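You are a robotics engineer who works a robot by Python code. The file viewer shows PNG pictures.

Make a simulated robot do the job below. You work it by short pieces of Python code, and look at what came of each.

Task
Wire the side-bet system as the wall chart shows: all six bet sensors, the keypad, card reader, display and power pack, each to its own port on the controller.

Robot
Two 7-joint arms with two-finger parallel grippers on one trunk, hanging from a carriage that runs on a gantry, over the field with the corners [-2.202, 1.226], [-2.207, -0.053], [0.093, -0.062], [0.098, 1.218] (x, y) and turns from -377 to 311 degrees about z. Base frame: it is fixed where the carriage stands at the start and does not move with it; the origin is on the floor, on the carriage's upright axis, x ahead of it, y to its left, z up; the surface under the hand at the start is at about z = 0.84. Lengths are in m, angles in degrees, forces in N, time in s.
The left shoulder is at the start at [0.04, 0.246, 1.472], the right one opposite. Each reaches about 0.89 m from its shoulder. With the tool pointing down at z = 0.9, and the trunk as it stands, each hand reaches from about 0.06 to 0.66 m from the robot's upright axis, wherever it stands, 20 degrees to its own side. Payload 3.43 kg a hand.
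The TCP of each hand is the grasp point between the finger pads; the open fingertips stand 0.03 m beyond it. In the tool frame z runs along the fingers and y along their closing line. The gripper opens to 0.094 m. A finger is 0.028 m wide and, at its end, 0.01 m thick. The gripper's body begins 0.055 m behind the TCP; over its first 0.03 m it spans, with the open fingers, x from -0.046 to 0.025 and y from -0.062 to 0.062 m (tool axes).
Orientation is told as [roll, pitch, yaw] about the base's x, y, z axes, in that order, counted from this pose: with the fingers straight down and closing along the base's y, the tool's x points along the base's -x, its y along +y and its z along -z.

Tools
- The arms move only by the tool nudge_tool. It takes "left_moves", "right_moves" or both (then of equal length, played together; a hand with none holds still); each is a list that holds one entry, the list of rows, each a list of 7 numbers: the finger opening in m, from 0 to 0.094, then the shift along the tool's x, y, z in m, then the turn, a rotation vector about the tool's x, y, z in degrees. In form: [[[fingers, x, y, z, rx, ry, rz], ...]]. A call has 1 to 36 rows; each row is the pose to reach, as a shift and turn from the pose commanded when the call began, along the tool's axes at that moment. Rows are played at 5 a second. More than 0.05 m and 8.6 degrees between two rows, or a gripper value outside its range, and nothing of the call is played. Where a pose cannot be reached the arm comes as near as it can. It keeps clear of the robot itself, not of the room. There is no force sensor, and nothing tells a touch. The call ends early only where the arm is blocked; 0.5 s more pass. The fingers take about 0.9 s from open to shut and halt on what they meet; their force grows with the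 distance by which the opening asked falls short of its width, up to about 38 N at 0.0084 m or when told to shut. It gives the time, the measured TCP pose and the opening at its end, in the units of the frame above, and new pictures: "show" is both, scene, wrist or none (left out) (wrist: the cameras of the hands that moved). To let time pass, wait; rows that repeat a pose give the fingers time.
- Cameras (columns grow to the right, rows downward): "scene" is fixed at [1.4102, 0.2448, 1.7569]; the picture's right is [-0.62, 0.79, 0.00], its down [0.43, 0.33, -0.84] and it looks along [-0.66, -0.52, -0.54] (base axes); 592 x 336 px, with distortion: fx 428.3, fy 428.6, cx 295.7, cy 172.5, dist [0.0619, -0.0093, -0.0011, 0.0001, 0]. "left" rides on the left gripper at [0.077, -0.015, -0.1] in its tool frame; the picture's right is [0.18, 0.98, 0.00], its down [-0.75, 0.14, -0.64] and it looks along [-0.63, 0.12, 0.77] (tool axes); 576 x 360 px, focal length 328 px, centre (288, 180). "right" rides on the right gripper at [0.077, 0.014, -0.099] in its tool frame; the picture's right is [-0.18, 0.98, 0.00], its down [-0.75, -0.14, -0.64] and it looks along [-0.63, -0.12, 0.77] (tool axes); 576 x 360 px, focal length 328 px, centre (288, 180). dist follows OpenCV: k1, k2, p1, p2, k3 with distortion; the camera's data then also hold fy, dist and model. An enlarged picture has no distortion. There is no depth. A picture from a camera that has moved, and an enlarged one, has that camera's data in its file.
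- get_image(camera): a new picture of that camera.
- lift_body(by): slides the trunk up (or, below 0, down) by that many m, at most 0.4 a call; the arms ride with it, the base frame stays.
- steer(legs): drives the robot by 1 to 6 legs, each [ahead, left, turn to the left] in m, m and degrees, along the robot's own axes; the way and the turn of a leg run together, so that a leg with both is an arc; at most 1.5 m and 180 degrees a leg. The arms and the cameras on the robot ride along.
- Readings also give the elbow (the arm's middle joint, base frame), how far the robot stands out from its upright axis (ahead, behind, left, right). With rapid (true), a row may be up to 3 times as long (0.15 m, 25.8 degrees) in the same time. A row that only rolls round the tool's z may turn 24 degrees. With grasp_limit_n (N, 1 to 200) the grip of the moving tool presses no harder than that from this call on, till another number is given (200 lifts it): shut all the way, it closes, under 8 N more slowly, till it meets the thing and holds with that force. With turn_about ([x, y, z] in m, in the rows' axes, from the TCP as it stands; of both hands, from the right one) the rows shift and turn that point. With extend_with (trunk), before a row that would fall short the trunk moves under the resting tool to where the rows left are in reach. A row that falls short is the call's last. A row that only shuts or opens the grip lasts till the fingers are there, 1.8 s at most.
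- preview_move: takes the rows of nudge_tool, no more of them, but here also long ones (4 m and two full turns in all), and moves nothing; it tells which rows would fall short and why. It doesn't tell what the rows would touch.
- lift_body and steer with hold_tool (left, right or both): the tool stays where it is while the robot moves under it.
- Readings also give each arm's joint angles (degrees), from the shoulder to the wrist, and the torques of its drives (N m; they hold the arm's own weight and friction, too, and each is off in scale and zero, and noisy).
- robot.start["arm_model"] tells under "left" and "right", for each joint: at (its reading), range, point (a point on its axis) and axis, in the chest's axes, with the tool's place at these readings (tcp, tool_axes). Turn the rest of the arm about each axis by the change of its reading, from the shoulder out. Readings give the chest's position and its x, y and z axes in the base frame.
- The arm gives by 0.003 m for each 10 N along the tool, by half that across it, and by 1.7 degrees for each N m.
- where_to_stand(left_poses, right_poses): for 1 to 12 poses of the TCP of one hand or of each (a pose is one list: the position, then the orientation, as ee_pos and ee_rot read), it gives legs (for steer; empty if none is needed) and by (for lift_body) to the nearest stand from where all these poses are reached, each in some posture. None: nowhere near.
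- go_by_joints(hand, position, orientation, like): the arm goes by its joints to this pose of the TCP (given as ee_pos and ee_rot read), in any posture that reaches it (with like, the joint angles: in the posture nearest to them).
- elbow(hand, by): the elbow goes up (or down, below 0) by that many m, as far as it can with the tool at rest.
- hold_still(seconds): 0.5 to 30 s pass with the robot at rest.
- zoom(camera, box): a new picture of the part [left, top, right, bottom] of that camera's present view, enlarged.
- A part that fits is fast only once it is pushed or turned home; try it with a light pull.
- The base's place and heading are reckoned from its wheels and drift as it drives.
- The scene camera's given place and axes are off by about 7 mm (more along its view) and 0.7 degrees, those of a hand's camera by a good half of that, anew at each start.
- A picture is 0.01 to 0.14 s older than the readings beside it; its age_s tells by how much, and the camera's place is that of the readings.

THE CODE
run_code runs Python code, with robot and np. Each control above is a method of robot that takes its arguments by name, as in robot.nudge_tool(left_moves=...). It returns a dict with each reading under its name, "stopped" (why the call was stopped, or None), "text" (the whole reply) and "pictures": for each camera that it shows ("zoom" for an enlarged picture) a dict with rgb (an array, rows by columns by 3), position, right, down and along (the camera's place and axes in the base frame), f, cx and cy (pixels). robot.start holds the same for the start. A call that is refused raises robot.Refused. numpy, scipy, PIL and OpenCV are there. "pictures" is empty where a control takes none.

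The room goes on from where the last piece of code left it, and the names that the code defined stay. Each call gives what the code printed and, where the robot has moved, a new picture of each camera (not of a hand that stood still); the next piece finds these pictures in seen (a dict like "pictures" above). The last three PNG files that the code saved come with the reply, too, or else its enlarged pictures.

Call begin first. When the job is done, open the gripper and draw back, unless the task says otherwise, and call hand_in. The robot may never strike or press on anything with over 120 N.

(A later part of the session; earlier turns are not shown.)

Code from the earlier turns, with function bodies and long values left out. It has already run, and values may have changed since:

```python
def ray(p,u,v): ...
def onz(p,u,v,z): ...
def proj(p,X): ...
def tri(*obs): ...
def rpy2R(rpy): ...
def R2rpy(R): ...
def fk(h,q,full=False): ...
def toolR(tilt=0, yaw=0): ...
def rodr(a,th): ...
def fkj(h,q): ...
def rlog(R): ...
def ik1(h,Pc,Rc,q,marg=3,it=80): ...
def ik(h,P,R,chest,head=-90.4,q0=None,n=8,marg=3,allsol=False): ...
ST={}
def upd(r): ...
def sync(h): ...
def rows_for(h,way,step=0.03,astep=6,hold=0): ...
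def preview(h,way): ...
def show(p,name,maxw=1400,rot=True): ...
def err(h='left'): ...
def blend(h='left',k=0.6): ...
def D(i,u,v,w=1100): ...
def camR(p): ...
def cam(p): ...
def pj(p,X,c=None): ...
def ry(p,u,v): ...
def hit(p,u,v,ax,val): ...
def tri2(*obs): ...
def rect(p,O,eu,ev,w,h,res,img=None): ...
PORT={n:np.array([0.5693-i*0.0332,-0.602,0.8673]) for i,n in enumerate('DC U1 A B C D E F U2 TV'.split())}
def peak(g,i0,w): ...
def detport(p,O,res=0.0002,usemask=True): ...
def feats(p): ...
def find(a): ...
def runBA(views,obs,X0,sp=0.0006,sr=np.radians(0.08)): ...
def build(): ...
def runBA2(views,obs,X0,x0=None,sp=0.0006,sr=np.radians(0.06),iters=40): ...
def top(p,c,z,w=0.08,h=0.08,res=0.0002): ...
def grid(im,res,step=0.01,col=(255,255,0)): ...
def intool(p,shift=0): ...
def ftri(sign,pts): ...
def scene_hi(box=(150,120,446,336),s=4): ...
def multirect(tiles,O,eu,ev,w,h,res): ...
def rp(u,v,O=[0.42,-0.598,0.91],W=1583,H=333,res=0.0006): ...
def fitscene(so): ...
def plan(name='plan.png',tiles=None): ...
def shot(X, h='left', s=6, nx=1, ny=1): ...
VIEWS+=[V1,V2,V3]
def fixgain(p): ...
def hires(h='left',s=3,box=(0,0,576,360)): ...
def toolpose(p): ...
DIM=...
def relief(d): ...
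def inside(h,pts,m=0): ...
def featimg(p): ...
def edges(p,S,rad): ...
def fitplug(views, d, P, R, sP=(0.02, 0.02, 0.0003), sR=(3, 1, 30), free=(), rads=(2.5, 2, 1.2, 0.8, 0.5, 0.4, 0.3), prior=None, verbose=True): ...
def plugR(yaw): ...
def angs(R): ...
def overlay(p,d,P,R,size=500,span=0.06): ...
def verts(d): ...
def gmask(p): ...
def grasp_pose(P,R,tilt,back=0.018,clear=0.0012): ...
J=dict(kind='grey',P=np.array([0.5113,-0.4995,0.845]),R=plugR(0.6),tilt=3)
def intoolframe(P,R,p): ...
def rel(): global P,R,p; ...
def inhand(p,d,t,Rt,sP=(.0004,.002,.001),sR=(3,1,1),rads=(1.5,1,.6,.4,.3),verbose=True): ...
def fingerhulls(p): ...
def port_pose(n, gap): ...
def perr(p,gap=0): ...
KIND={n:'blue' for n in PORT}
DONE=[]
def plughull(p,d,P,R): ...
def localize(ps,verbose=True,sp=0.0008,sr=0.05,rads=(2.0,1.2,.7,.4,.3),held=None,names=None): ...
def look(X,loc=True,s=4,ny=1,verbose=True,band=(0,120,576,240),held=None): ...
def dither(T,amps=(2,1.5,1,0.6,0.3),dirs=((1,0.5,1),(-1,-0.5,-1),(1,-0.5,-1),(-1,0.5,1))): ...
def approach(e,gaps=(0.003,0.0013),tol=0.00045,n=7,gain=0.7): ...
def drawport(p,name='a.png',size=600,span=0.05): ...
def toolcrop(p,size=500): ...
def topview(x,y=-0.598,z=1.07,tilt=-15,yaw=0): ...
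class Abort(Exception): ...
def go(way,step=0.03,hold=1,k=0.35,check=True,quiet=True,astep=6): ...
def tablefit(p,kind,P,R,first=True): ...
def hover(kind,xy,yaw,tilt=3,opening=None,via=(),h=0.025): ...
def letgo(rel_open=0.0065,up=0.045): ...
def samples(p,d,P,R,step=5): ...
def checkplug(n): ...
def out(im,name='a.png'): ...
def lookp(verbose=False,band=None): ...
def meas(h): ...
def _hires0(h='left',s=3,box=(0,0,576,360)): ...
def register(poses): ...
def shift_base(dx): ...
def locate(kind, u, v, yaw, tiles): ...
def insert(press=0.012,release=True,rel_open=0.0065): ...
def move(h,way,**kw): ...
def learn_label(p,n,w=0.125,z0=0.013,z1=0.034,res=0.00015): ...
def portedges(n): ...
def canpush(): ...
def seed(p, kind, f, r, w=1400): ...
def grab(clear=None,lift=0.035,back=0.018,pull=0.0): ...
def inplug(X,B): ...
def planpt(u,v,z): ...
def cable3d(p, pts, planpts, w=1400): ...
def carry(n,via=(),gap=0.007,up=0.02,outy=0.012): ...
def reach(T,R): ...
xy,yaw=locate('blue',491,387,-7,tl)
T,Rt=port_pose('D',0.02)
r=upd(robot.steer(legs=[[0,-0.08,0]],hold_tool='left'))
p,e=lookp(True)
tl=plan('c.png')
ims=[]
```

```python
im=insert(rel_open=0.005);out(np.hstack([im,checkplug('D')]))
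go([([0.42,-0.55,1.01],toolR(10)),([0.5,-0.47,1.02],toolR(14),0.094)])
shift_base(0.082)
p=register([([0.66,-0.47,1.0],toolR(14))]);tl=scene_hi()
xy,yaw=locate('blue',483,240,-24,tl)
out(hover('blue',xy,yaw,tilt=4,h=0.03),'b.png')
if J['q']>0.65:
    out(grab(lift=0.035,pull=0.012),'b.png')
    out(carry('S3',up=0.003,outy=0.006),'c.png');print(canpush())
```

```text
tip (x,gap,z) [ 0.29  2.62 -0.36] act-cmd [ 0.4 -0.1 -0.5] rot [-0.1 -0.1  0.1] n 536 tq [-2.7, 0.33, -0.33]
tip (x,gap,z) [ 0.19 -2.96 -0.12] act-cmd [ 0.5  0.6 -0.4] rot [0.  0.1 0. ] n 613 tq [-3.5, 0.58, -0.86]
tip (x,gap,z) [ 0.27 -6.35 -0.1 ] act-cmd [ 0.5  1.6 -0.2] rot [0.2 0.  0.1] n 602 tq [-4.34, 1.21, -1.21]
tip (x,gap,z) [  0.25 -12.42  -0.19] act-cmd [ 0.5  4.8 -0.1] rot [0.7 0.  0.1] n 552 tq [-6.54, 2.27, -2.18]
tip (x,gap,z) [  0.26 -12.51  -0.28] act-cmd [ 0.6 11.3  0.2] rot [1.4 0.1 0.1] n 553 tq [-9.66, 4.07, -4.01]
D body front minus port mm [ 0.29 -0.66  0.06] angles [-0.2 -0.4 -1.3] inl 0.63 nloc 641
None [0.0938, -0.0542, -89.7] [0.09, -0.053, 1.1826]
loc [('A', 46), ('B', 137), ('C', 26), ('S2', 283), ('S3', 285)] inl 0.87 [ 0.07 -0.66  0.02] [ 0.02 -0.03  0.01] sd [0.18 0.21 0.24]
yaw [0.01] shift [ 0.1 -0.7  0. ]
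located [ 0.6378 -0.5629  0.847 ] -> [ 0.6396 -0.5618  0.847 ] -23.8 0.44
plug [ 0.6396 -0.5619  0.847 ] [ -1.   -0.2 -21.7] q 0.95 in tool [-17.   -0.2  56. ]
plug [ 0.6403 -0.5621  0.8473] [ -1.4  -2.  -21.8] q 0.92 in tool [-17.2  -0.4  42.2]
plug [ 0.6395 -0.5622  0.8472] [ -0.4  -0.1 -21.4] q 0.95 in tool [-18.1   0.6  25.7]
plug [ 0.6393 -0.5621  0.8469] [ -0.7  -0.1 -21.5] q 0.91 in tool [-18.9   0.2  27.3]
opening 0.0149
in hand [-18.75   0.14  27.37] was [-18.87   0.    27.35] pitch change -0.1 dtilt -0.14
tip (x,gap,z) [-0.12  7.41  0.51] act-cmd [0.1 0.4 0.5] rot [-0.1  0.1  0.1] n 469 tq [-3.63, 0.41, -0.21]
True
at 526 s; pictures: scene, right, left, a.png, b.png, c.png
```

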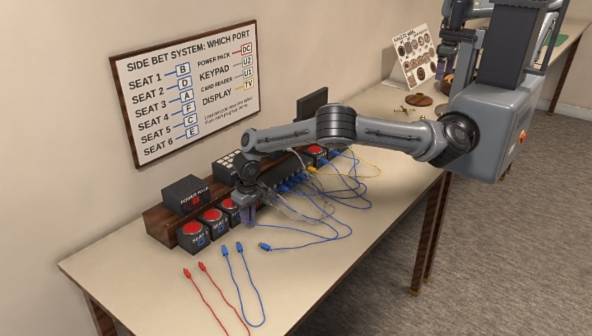

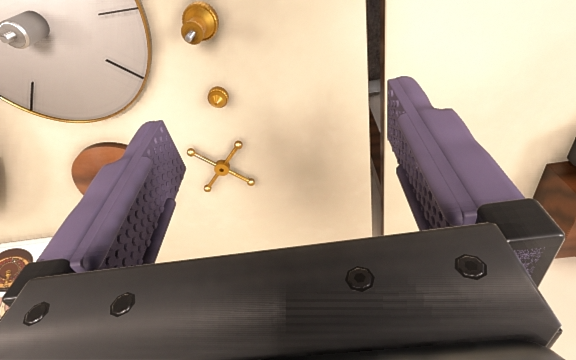

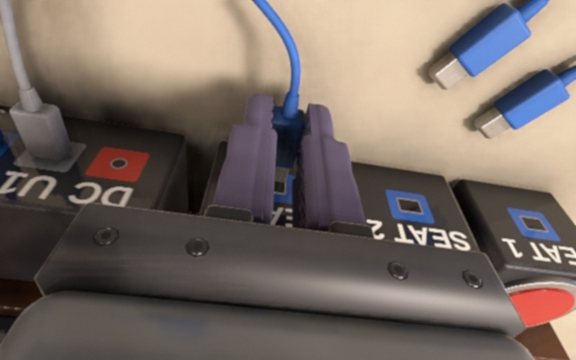

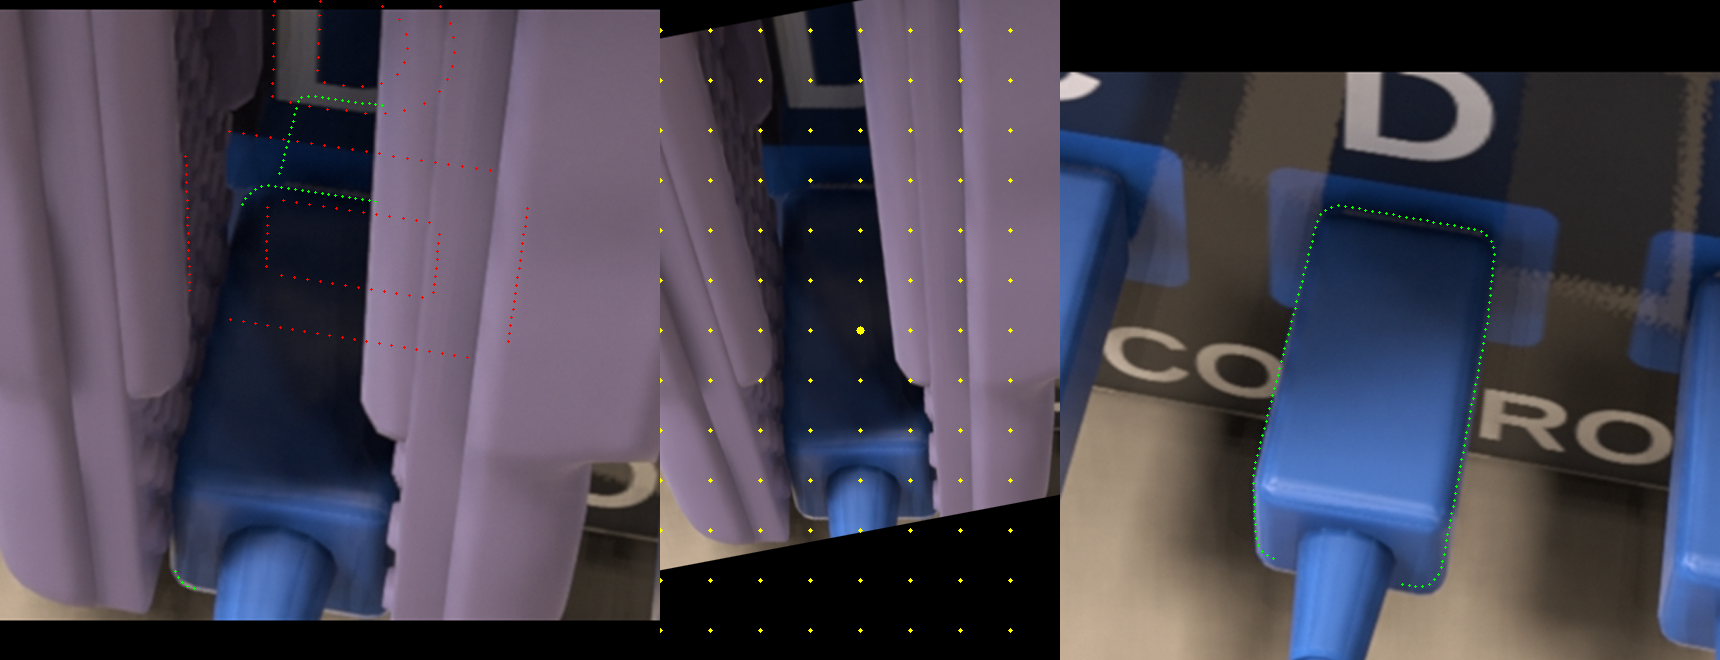

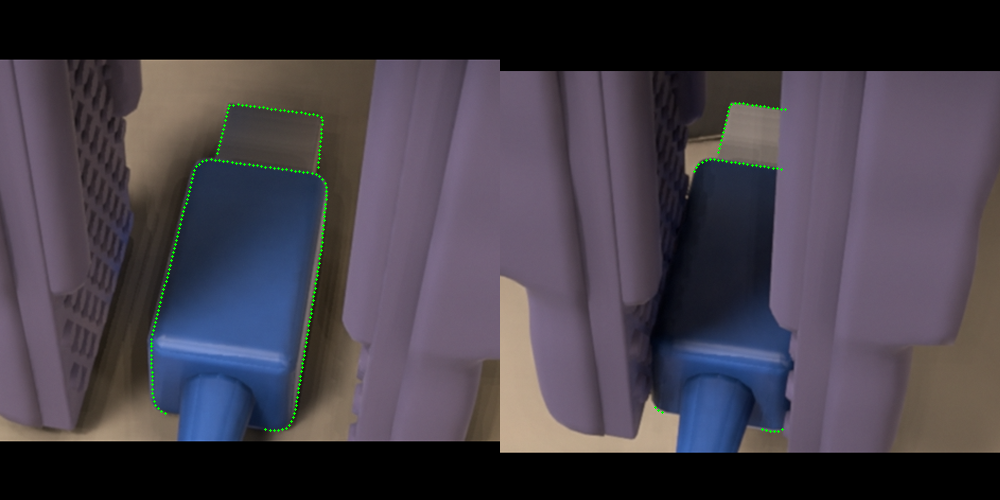

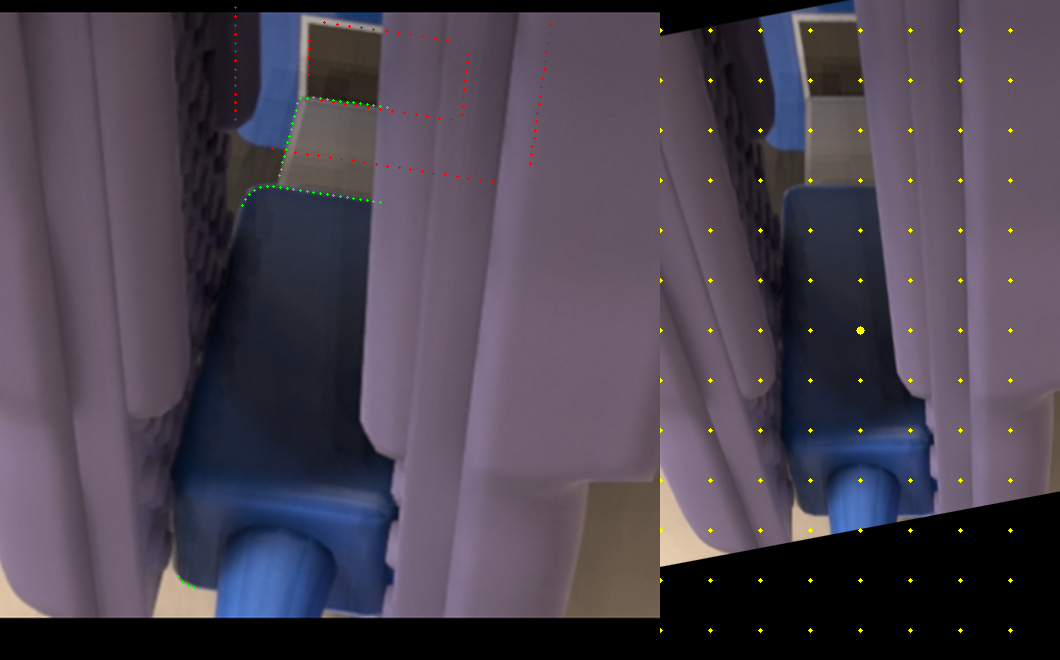

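```python
im=insert();out(np.hstack([im,checkplug('S3')]))
tl=scene_hi()
out(hover('blue',(0.727,-0.528),-28,tilt=8,h=0.03,via=[([0.69,-0.53,0.96],None)]),'b.png')
if J['q']>0.65:
    out(grab(lift=0.075),'b.png')
    J['port']='B';T,Rt=port_pose('B',0.02)
    go([([0.68,-0.45,0.96],toolR(8,-15),None,0.015),([0.58,-0.44,0.965],Rt,None,0.015),([0.48,-0.47,0.965],Rt,None,0.015)]);print(ST['left_joint torques']);tl=plan('c.png')
```

```text
tip (x,gap,z) [1.08 2.47 0.18] act-cmd [ 1.2 -0.1  0.7] rot [-0.1  0.1  0.1] n 559 tq [-3.42, 0.41, -0.3]
tip (x,gap,z) [ 0.06  2.07 -1.03] act-cmd [ 0.7  0.7 -0.5] rot [-0.1  0.2  0.1] n 540 tq [-3.87, 0.39, -0.38]
tip (x,gap,z) [0.17 2.01 0.01] act-cmd [0.9 0.9 0.2] rot [-0.   0.2  0.1] n 566 tq [-3.66, 0.3, -0.14]
tip (x,gap,z) [-0.04 -1.94 -0.14] act-cmd [0.7 2.  0.1] rot [0.  0.2 0.1] n 621 tq [-3.85, 0.76, -0.25]
tip (x,gap,z) [ 0.41 -6.07 -0.12] act-cmd [1.2 2.4 0.2] rot [0.1 0.2 0. ] n 663 tq [-5.36, 1.16, -0.81]
tip (x,gap,z) [  0.37 -12.45  -0.18] act-cmd [1.1 5.3 0.3] rot [0.5 0.2 0.2] n 614 tq [-4.81, 2.71, -1.06]
tip (x,gap,z) [  0.4  -12.56  -0.31] act-cmd [ 1.3 11.9  0.6] rot [1.1 0.4 0.2] n 589 tq [-7.54, 5.45, -2.61]
S3 body front minus port mm [ 0.33 -0.19 -0.  ] angles [ 0.1  0.9 -0.5] inl 0.77 nloc 893
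plug [ 0.7298 -0.524   0.8468] [ -1.1  -0.4 -30.5] q 0.90 in tool [-10.4   2.1  57.1]
plug [ 0.7297 -0.526   0.8465] [ -0.1   0.7 -31. ] q 0.86 in tool [-18.1  -0.1  47.7]
plug [ 0.7301 -0.5256  0.8466] [ -0.1   0.5 -31.1] q 0.88 in tool [-17.5   0.4  46.6]
plug [ 0.7289 -0.5255  0.8462] [ -0.3   0.8 -31.1] q 0.85 in tool [-15.5   0.3  46.5]
plug [ 0.7287 -0.5254  0.8463] [  0.4   0.9 -31. ] q 0.86 in tool [-17.5   0.7  29.8]
opening 0.0146
in hand [-17.04   0.23  29.78] was [-17.5    0.    29.82] pitch change 0.7 dtilt 0.37
[11.17, 8.97, 9.12, -1.83, 0.4, -0.36, 0.17]
at 555 s; pictures: scene, left, a.png, b.png, c.png
```

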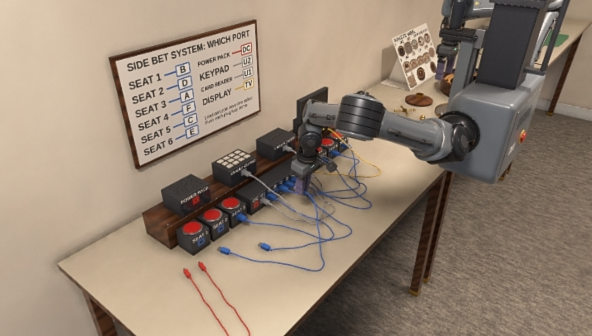

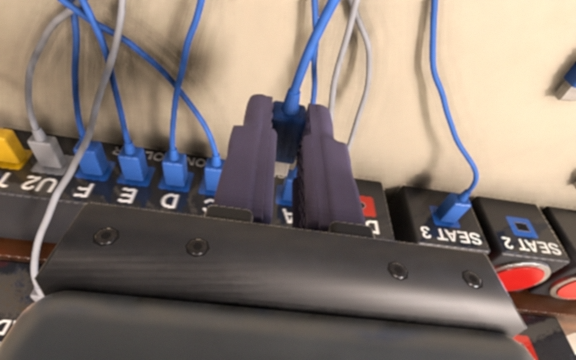

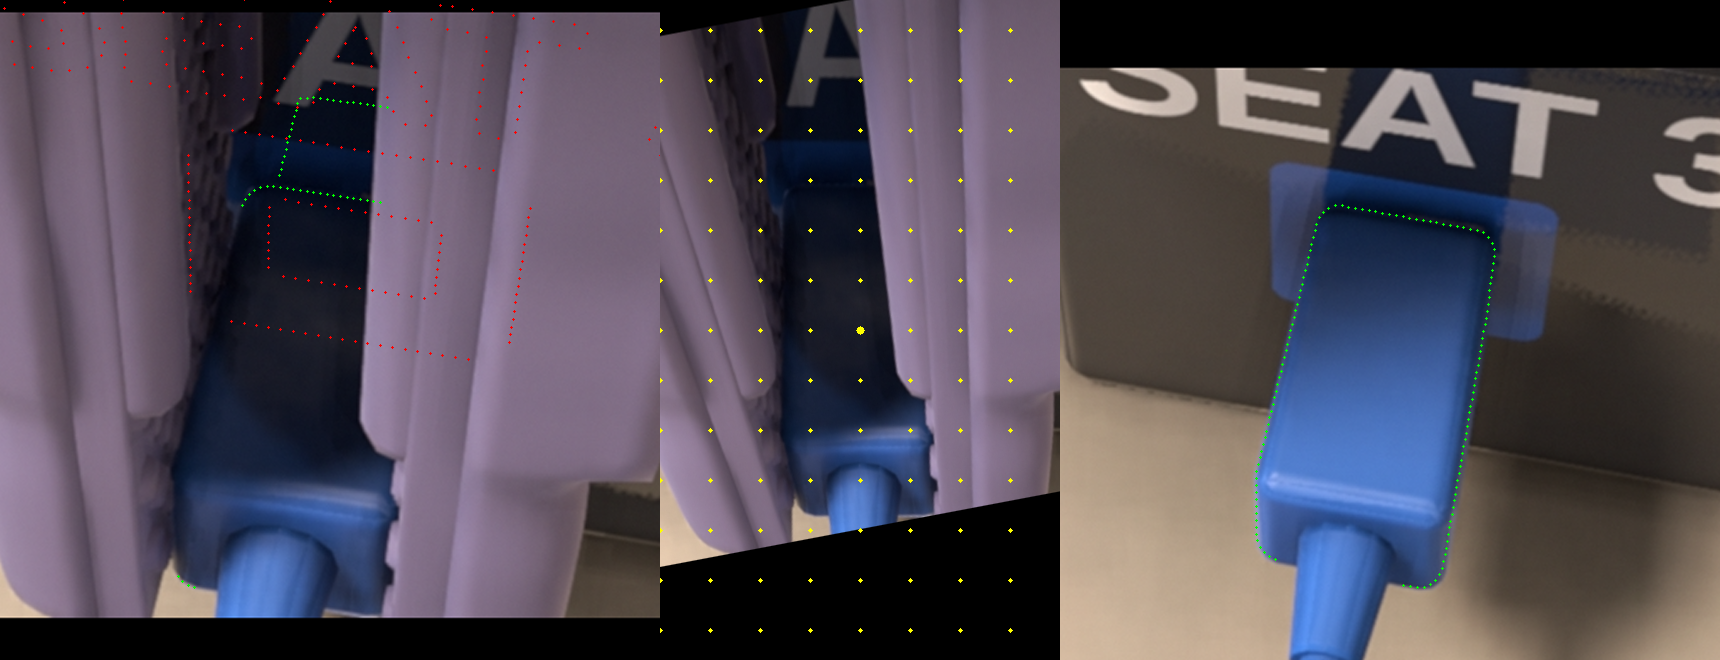

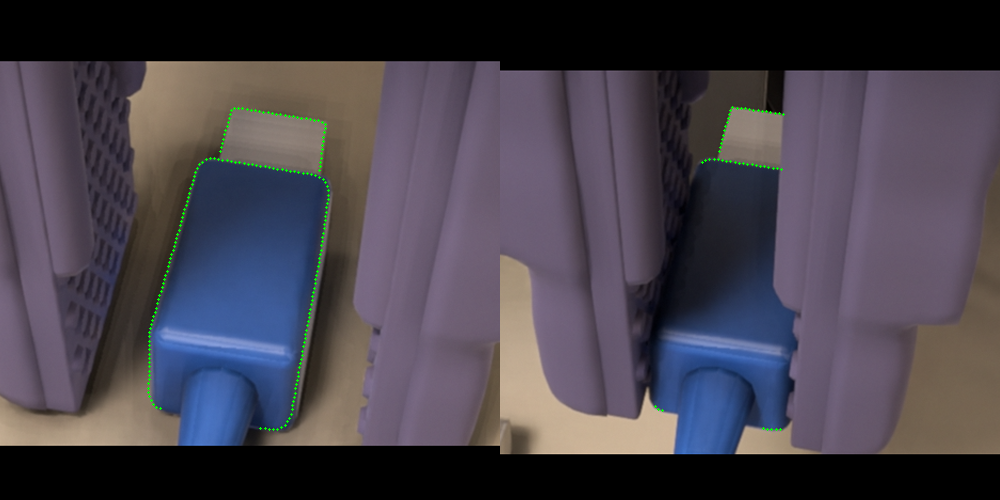

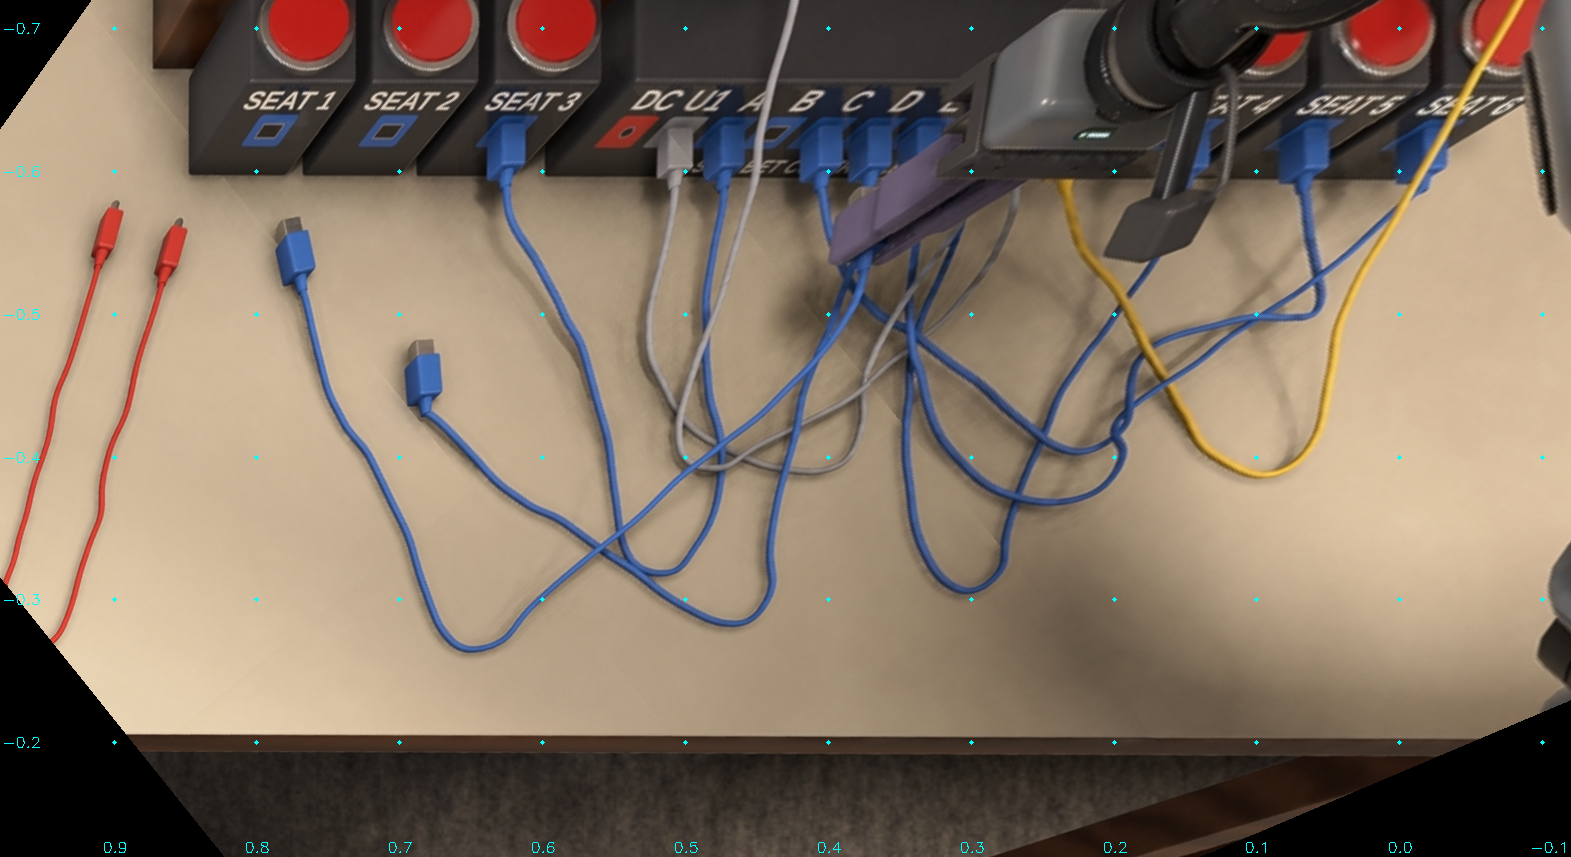

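```python
out(carry('B',via=[[0.4706,-0.53,0.955]],up=0.025,outy=0.003,gap=0.006),'b.png')
if canpush() and np.abs(J['e'][[0,2]]).max()<0.003 and abs(ST['left_joint torques'][5])<0.8:
    im=insert(rel_open=0.005);out(np.hstack([im,checkplug('B')]))
    go([([0.47,-0.54,1.01],toolR(10)),([0.5,-0.47,1.02],toolR(14))]);tl=plan('c.png')
```

```text
tip (x,gap,z) [ 1.04  6.2  -0.07] act-cmd [ 0.7  0.3 -0.2] rot [-0.  -0.3  0. ] n 402 tq [-2.54, 0.46, -0.45]
tip (x,gap,z) [ 0.34  2.85 -0.2 ] act-cmd [ 0.9  0.2 -0.4] rot [-0.  -0.3  0.1] n 430 tq [-2.48, 0.38, -0.41]
tip (x,gap,z) [ 0.07 -3.02 -0.68] act-cmd [ 0.8  0.6 -0.8] rot [ 0.2 -0.2  0. ] n 461 tq [-4.01, 0.77, -0.72]
tip (x,gap,z) [-0.16 -6.23 -0.65] act-cmd [ 0.6  1.8 -0.7] rot [0.4 0.1 0.1] n 499 tq [-3.81, 1.45, -0.77]
tip (x,gap,z) [ -0.1  -13.05  -0.7 ] act-cmd [ 0.8  4.5 -0.7] rot [0.4 0.1 0.1] n 500 tq [-5.42, 2.07, -1.64]
tip (x,gap,z) [ -0.1  -13.17  -0.81] act-cmd [ 0.7 11.  -0.4] rot [1.2 0.  0.2] n 476 tq [-8.95, 4.25, -3.53]
B body front minus port mm [-0.32 -0.16  0.05] angles [-0.2 -0.4 -1.3] inl 0.70 nloc 505
at 573 s; pictures: scene, left, b.png, a.png, c.png
```

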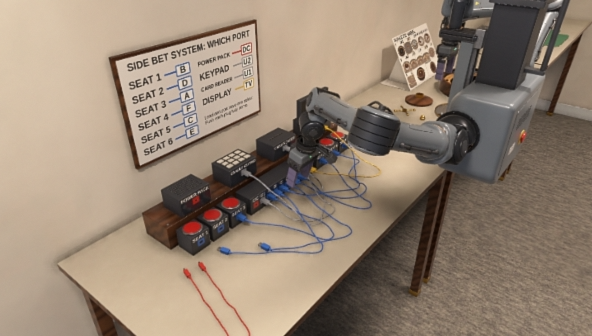

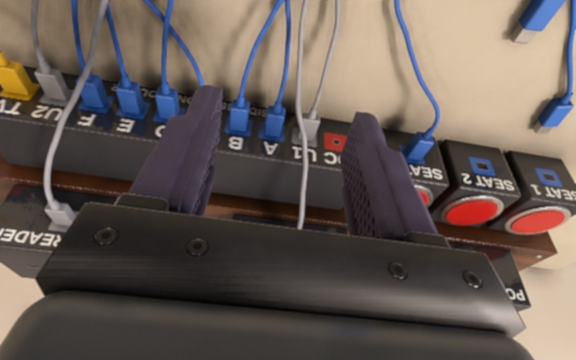

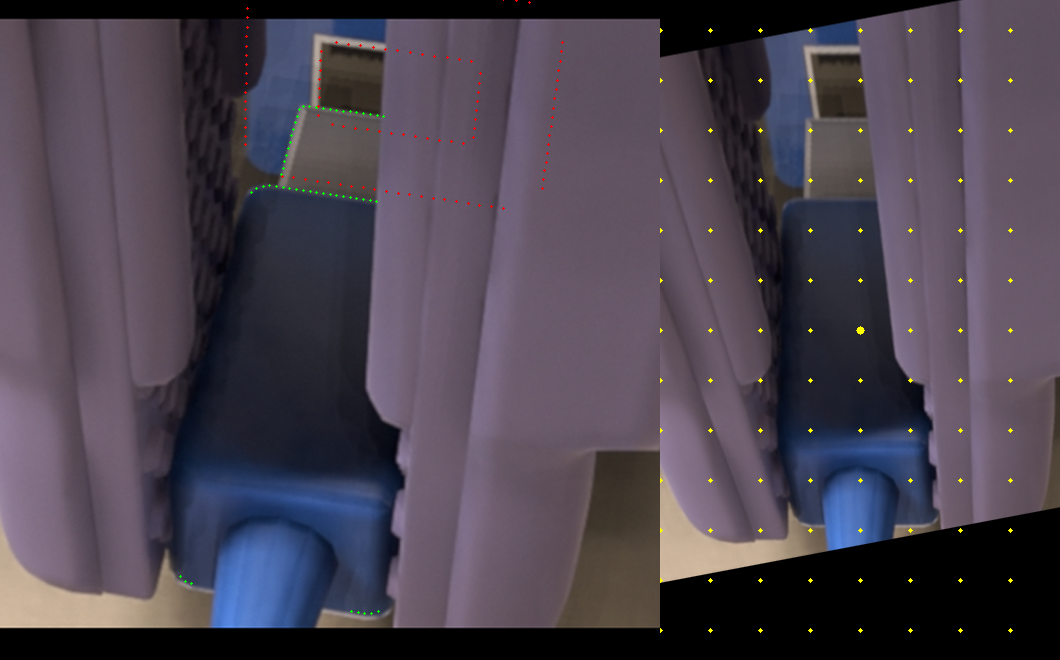

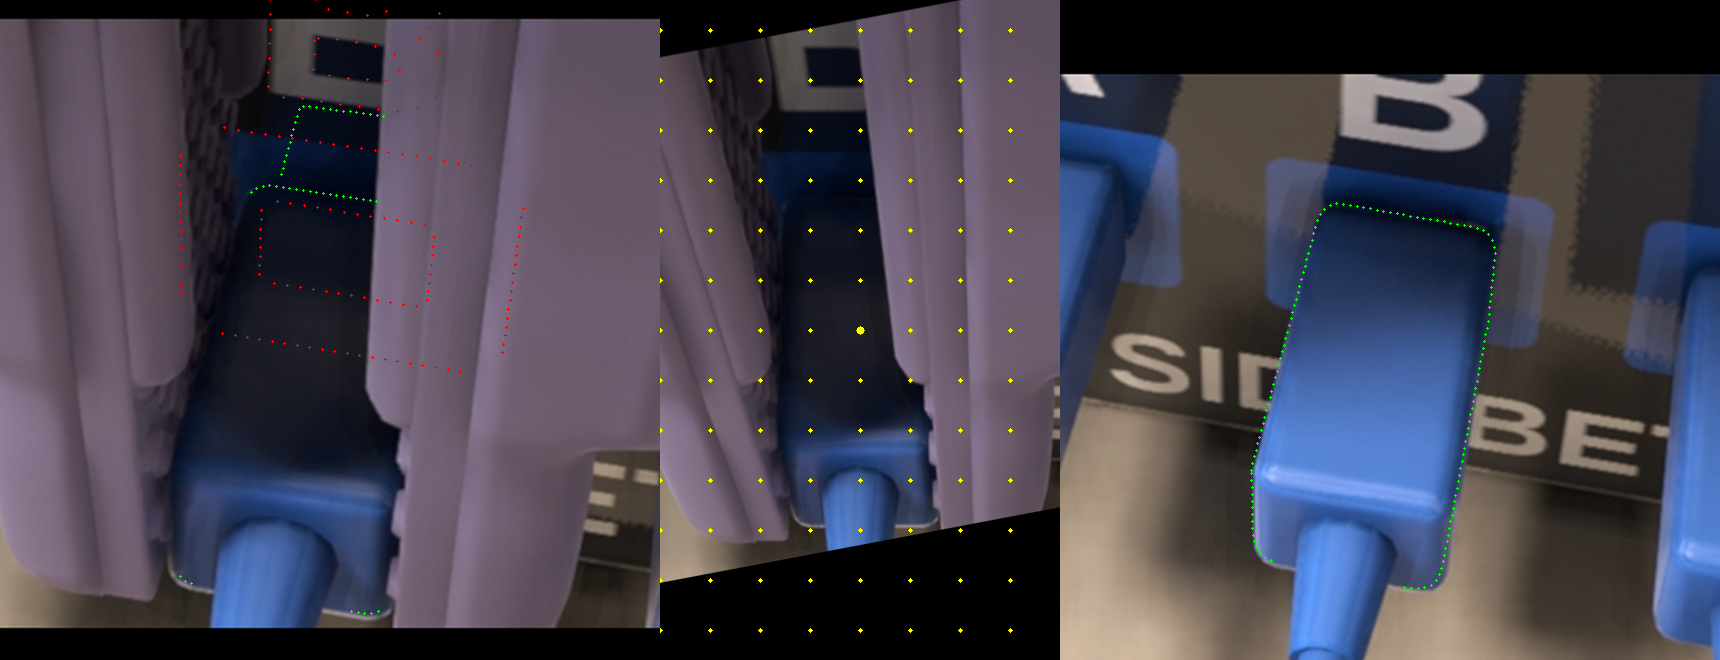

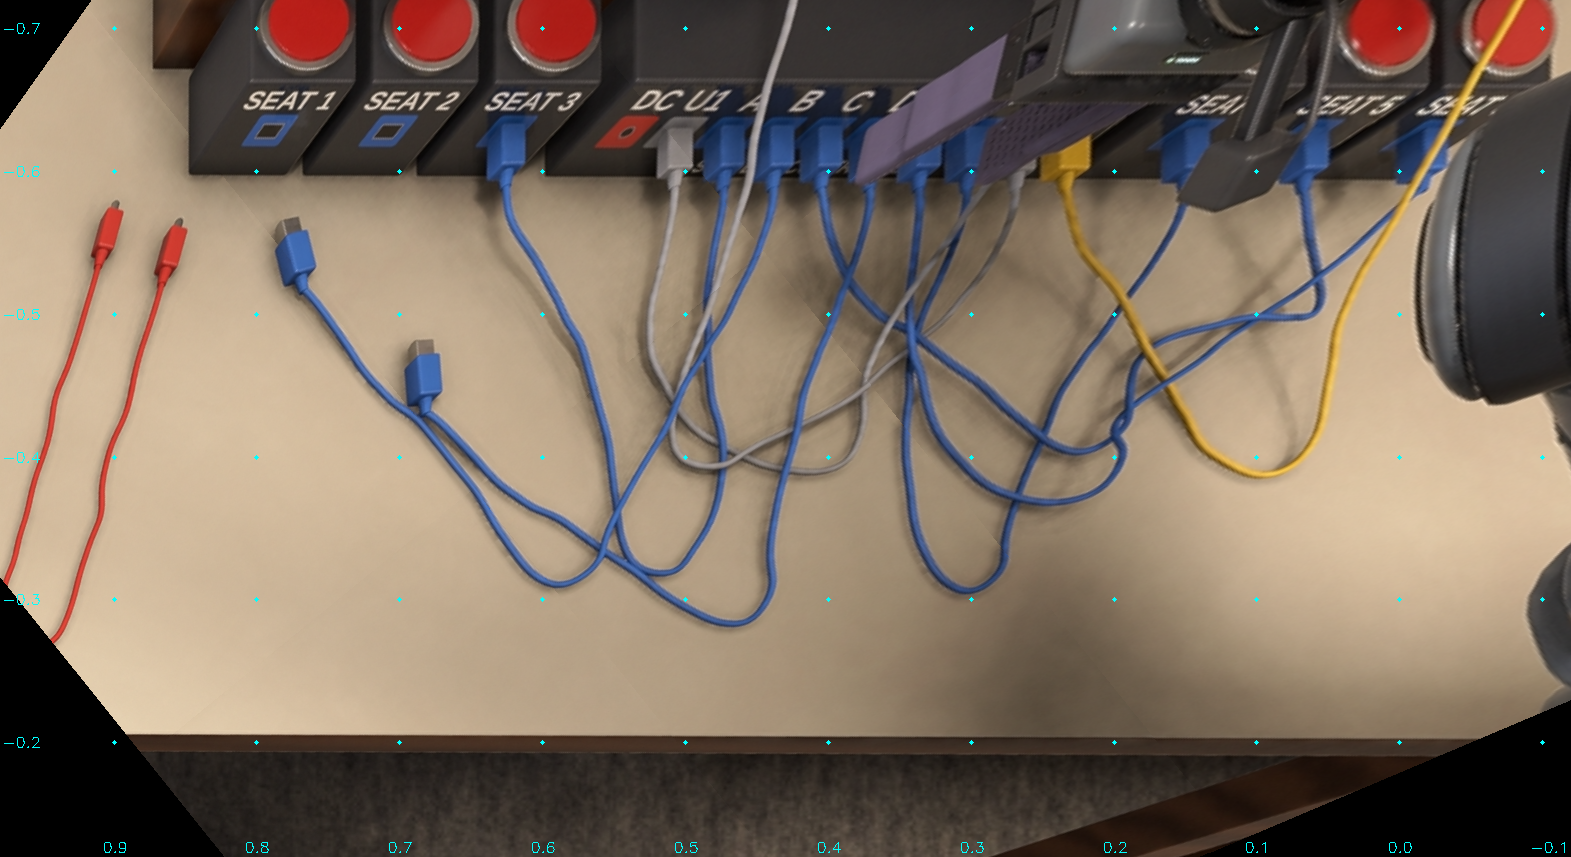

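```python
xy,yaw=locate('blue',423,377,4,tl)
out(hover('blue',xy,yaw,tilt=4,h=0.03,opening=0.025,via=[([0.62,-0.46,1.0],toolR(8))]))
if J['q']>0.65:
    out(grab(clear=0.005,lift=0.035))
    out(carry('S2',up=0.003,outy=0.008),'b.png');print(canpush());tl=plan('c.png')
```

```text
located [ 0.6863 -0.4684  0.847 ] -> [ 0.6865 -0.4658  0.847 ] 4.6 0.37
plug [ 0.6867 -0.4661  0.8458] [-1.1  0.7  4.7] q 0.77 in tool [-17.   -0.3  56.2]
plug [ 0.686  -0.4659  0.8473] [-1.3 -0.9  4.5] q 0.93 in tool [-17.2   0.5  46.7]
plug [ 0.6861 -0.4657  0.8474] [-0.8 -0.3  4.5] q 0.83 in tool [-16.9  -0.1  31.6]
plug [ 0.6853 -0.4653  0.8473] [-1.  -0.3  4.5] q 0.84 in tool [-17.2  -0.1  30.1]
opening 0.0151
in hand [-18.65   0.15  30.24] was [-17.19   0.    30.11] pitch change -0.6 dtilt 0.07
tip (x,gap,z) [0.38 6.48 0.64] act-cmd [ 0.6 -0.5  0.8] rot [ 0.1 -0.1 -0.2] n 423 tq [-4.69, 0.28, -0.34]
True
at 585 s; pictures: scene, left, a.png, b.png, c.png
```

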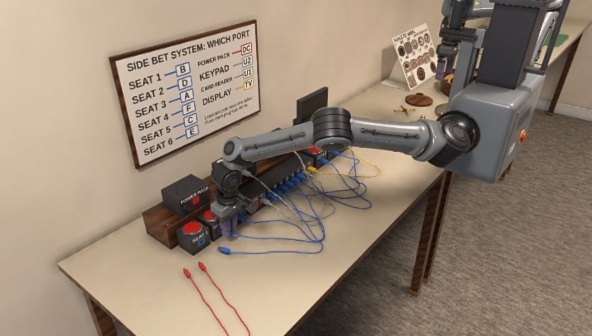

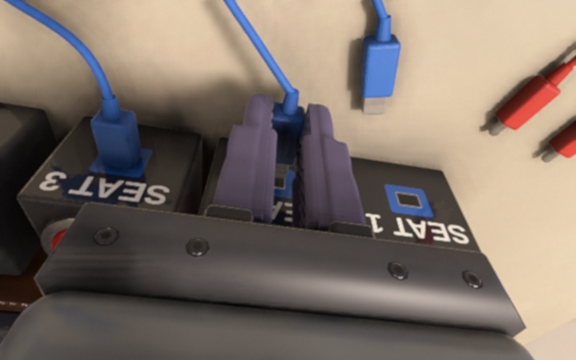

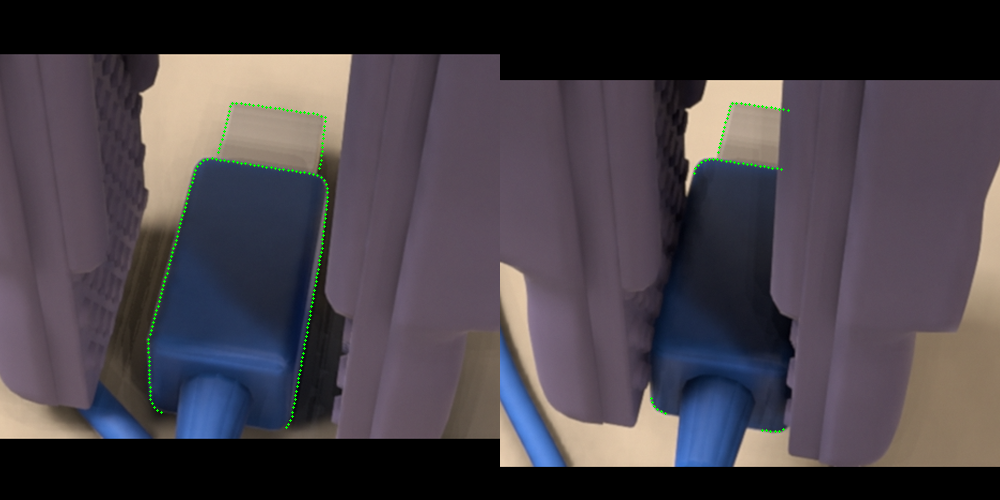

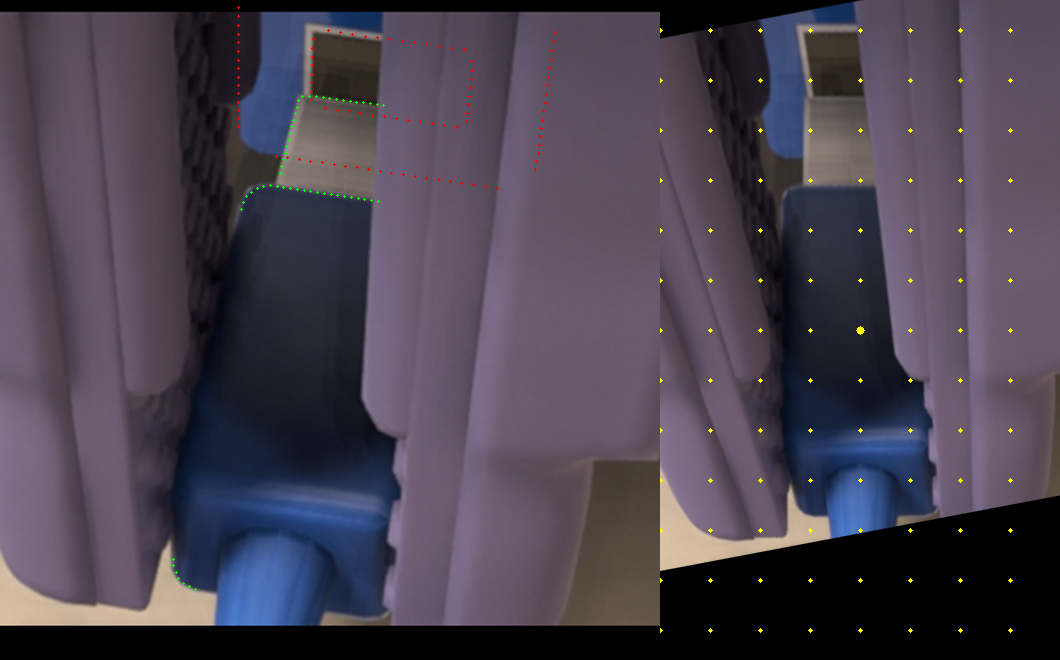

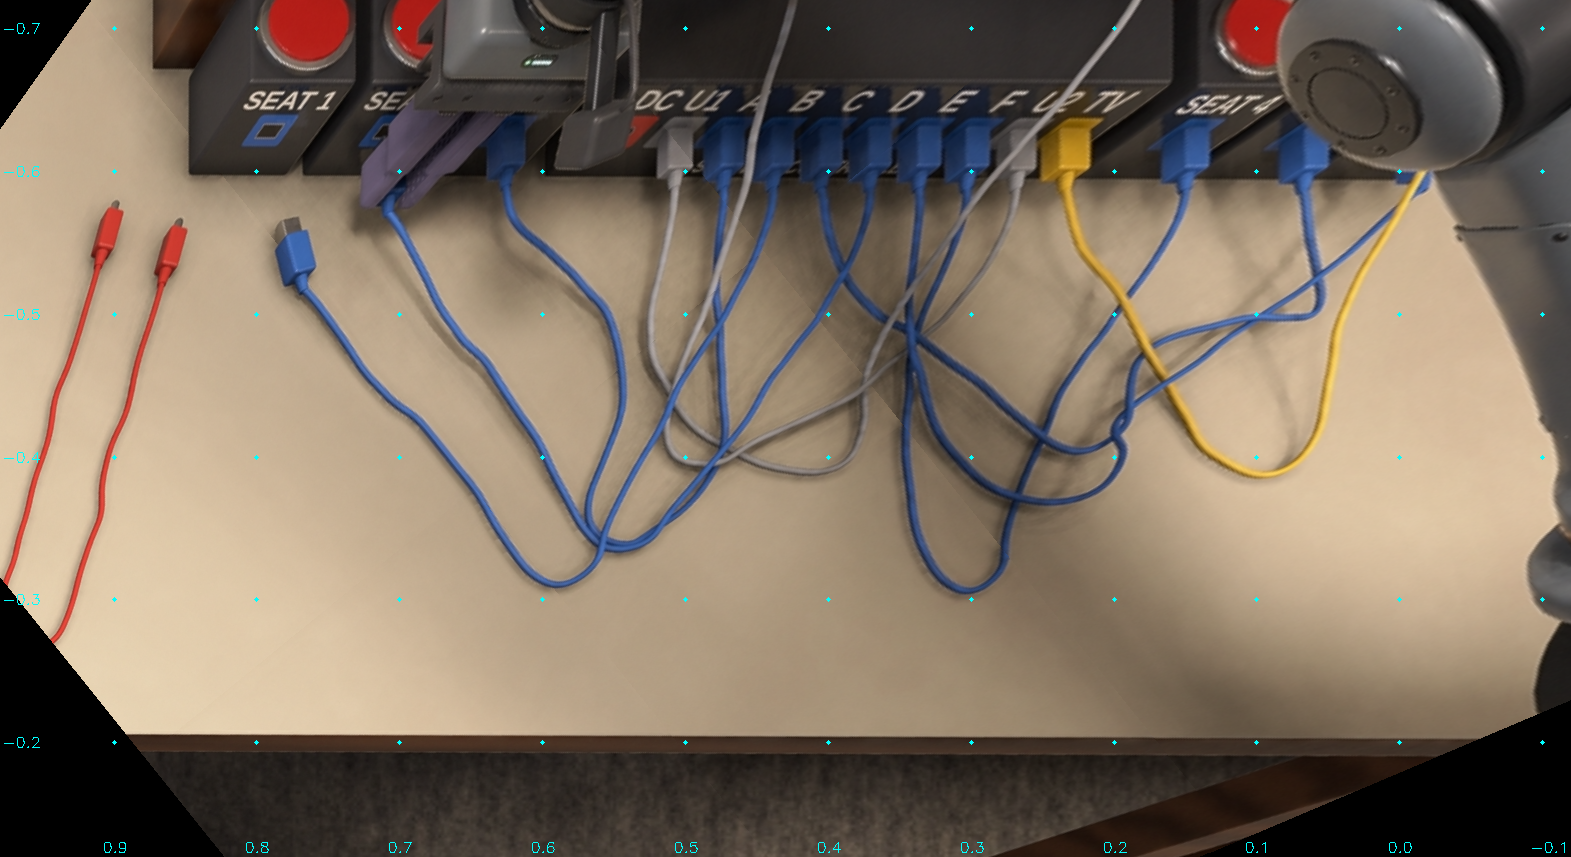

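```python
im=insert(); out(np.hstack([im,checkplug('S2')]))
```

```text
tip (x,gap,z) [-1.24  3.99 -0.  ] act-cmd [-0.6  0.5  0.8] rot [ 0.1 -0.1 -0.1] n 453 tq [-4.9, 0.31, -0.35]
tip (x,gap,z) [ 0.24  1.74 -0.15] act-cmd [0.3 0.2 0.7] rot [ 0.1 -0.1 -0.1] n 467 tq [-4.76, 0.37, -0.38]
tip (x,gap,z) [ 0.13 -3.12 -0.38] act-cmd [0.2 0.3 0.5] rot [ 0.2 -0.1 -0.1] n 509 tq [-4.84, 0.93, -0.53]
tip (x,gap,z) [-0.21 -6.49 -0.34] act-cmd [-0.1  1.4  0.6] rot [ 0.4 -0.1 -0.1] n 518 tq [-5.77, 1.43, -0.54]
tip (x,gap,z) [  0.19 -12.52  -0.39] act-cmd [0.4 4.7 0.7] rot [ 0.6  0.1 -0.1] n 503 tq [-6.36, 2.54, -1.2]
tip (x,gap,z) [  0.25 -12.62  -0.52] act-cmd [ 0.6 11.3  0.9] rot [ 1.2  0.3 -0. ] n 508 tq [-7.24, 5.25, -2.53]
S2 body front minus port mm [ 0.25 -0.64  0.03] angles [ 0.   0.4 -0.6] inl 0.67 nloc 640
at 598 s; pictures: scene, left, a.png
```

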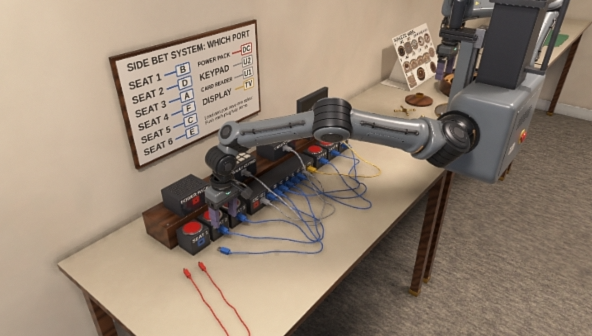

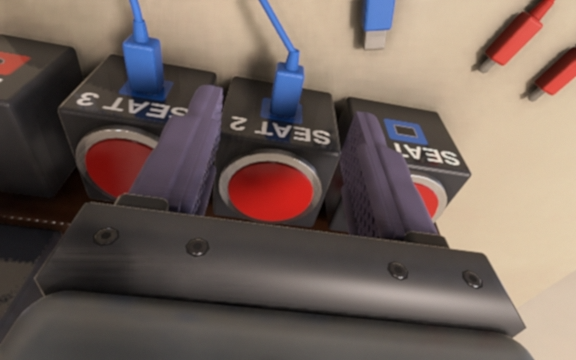

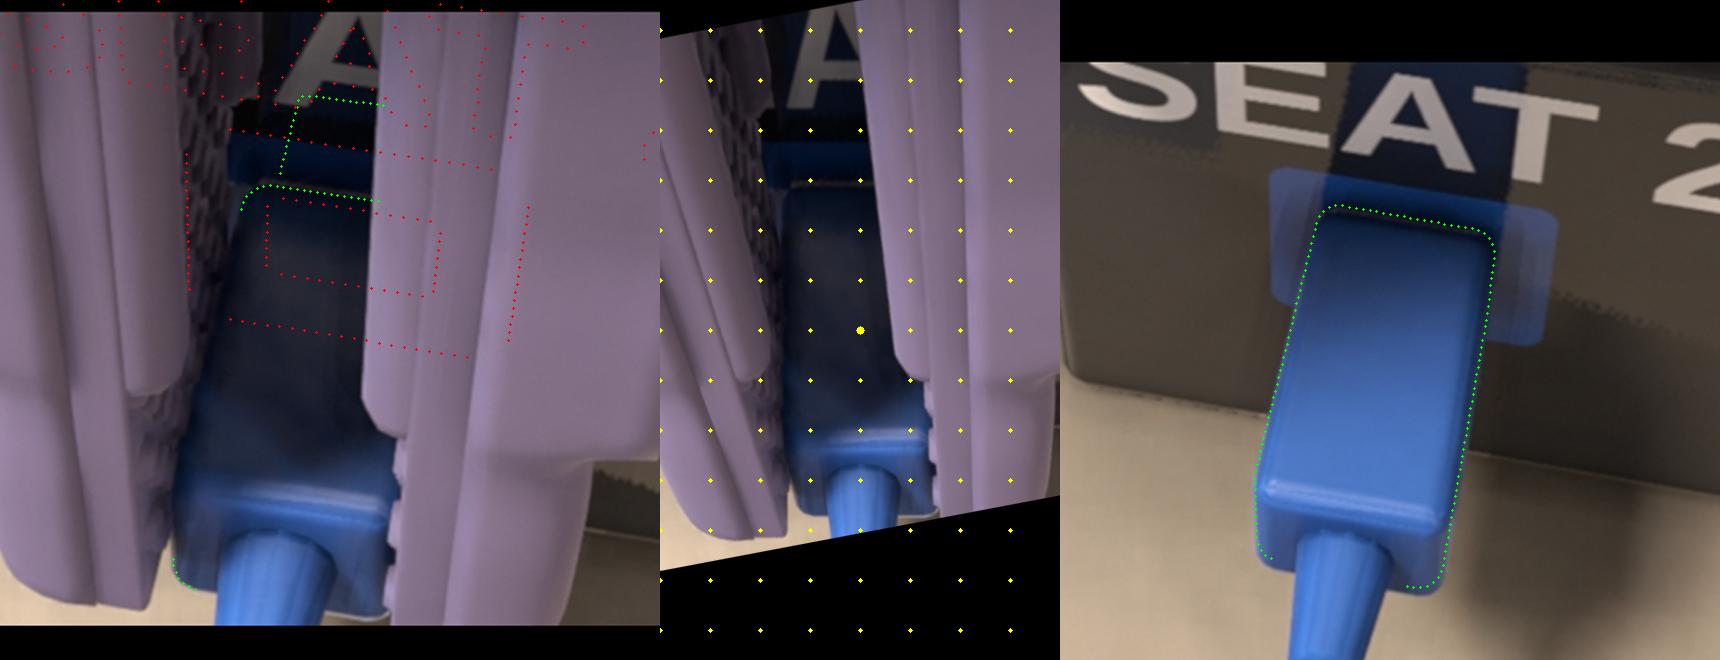

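```python
print(DONE)
tl=plan('c.png')
```

```text
['U1', 'A', 'F', 'U2', 'KP', 'S5', 'C', 'E', 'S4', 'TV', 'S6', 'DP', 'CR', 'D', 'S3', 'B', 'S2']
at 598 s; pictures: c.png
```

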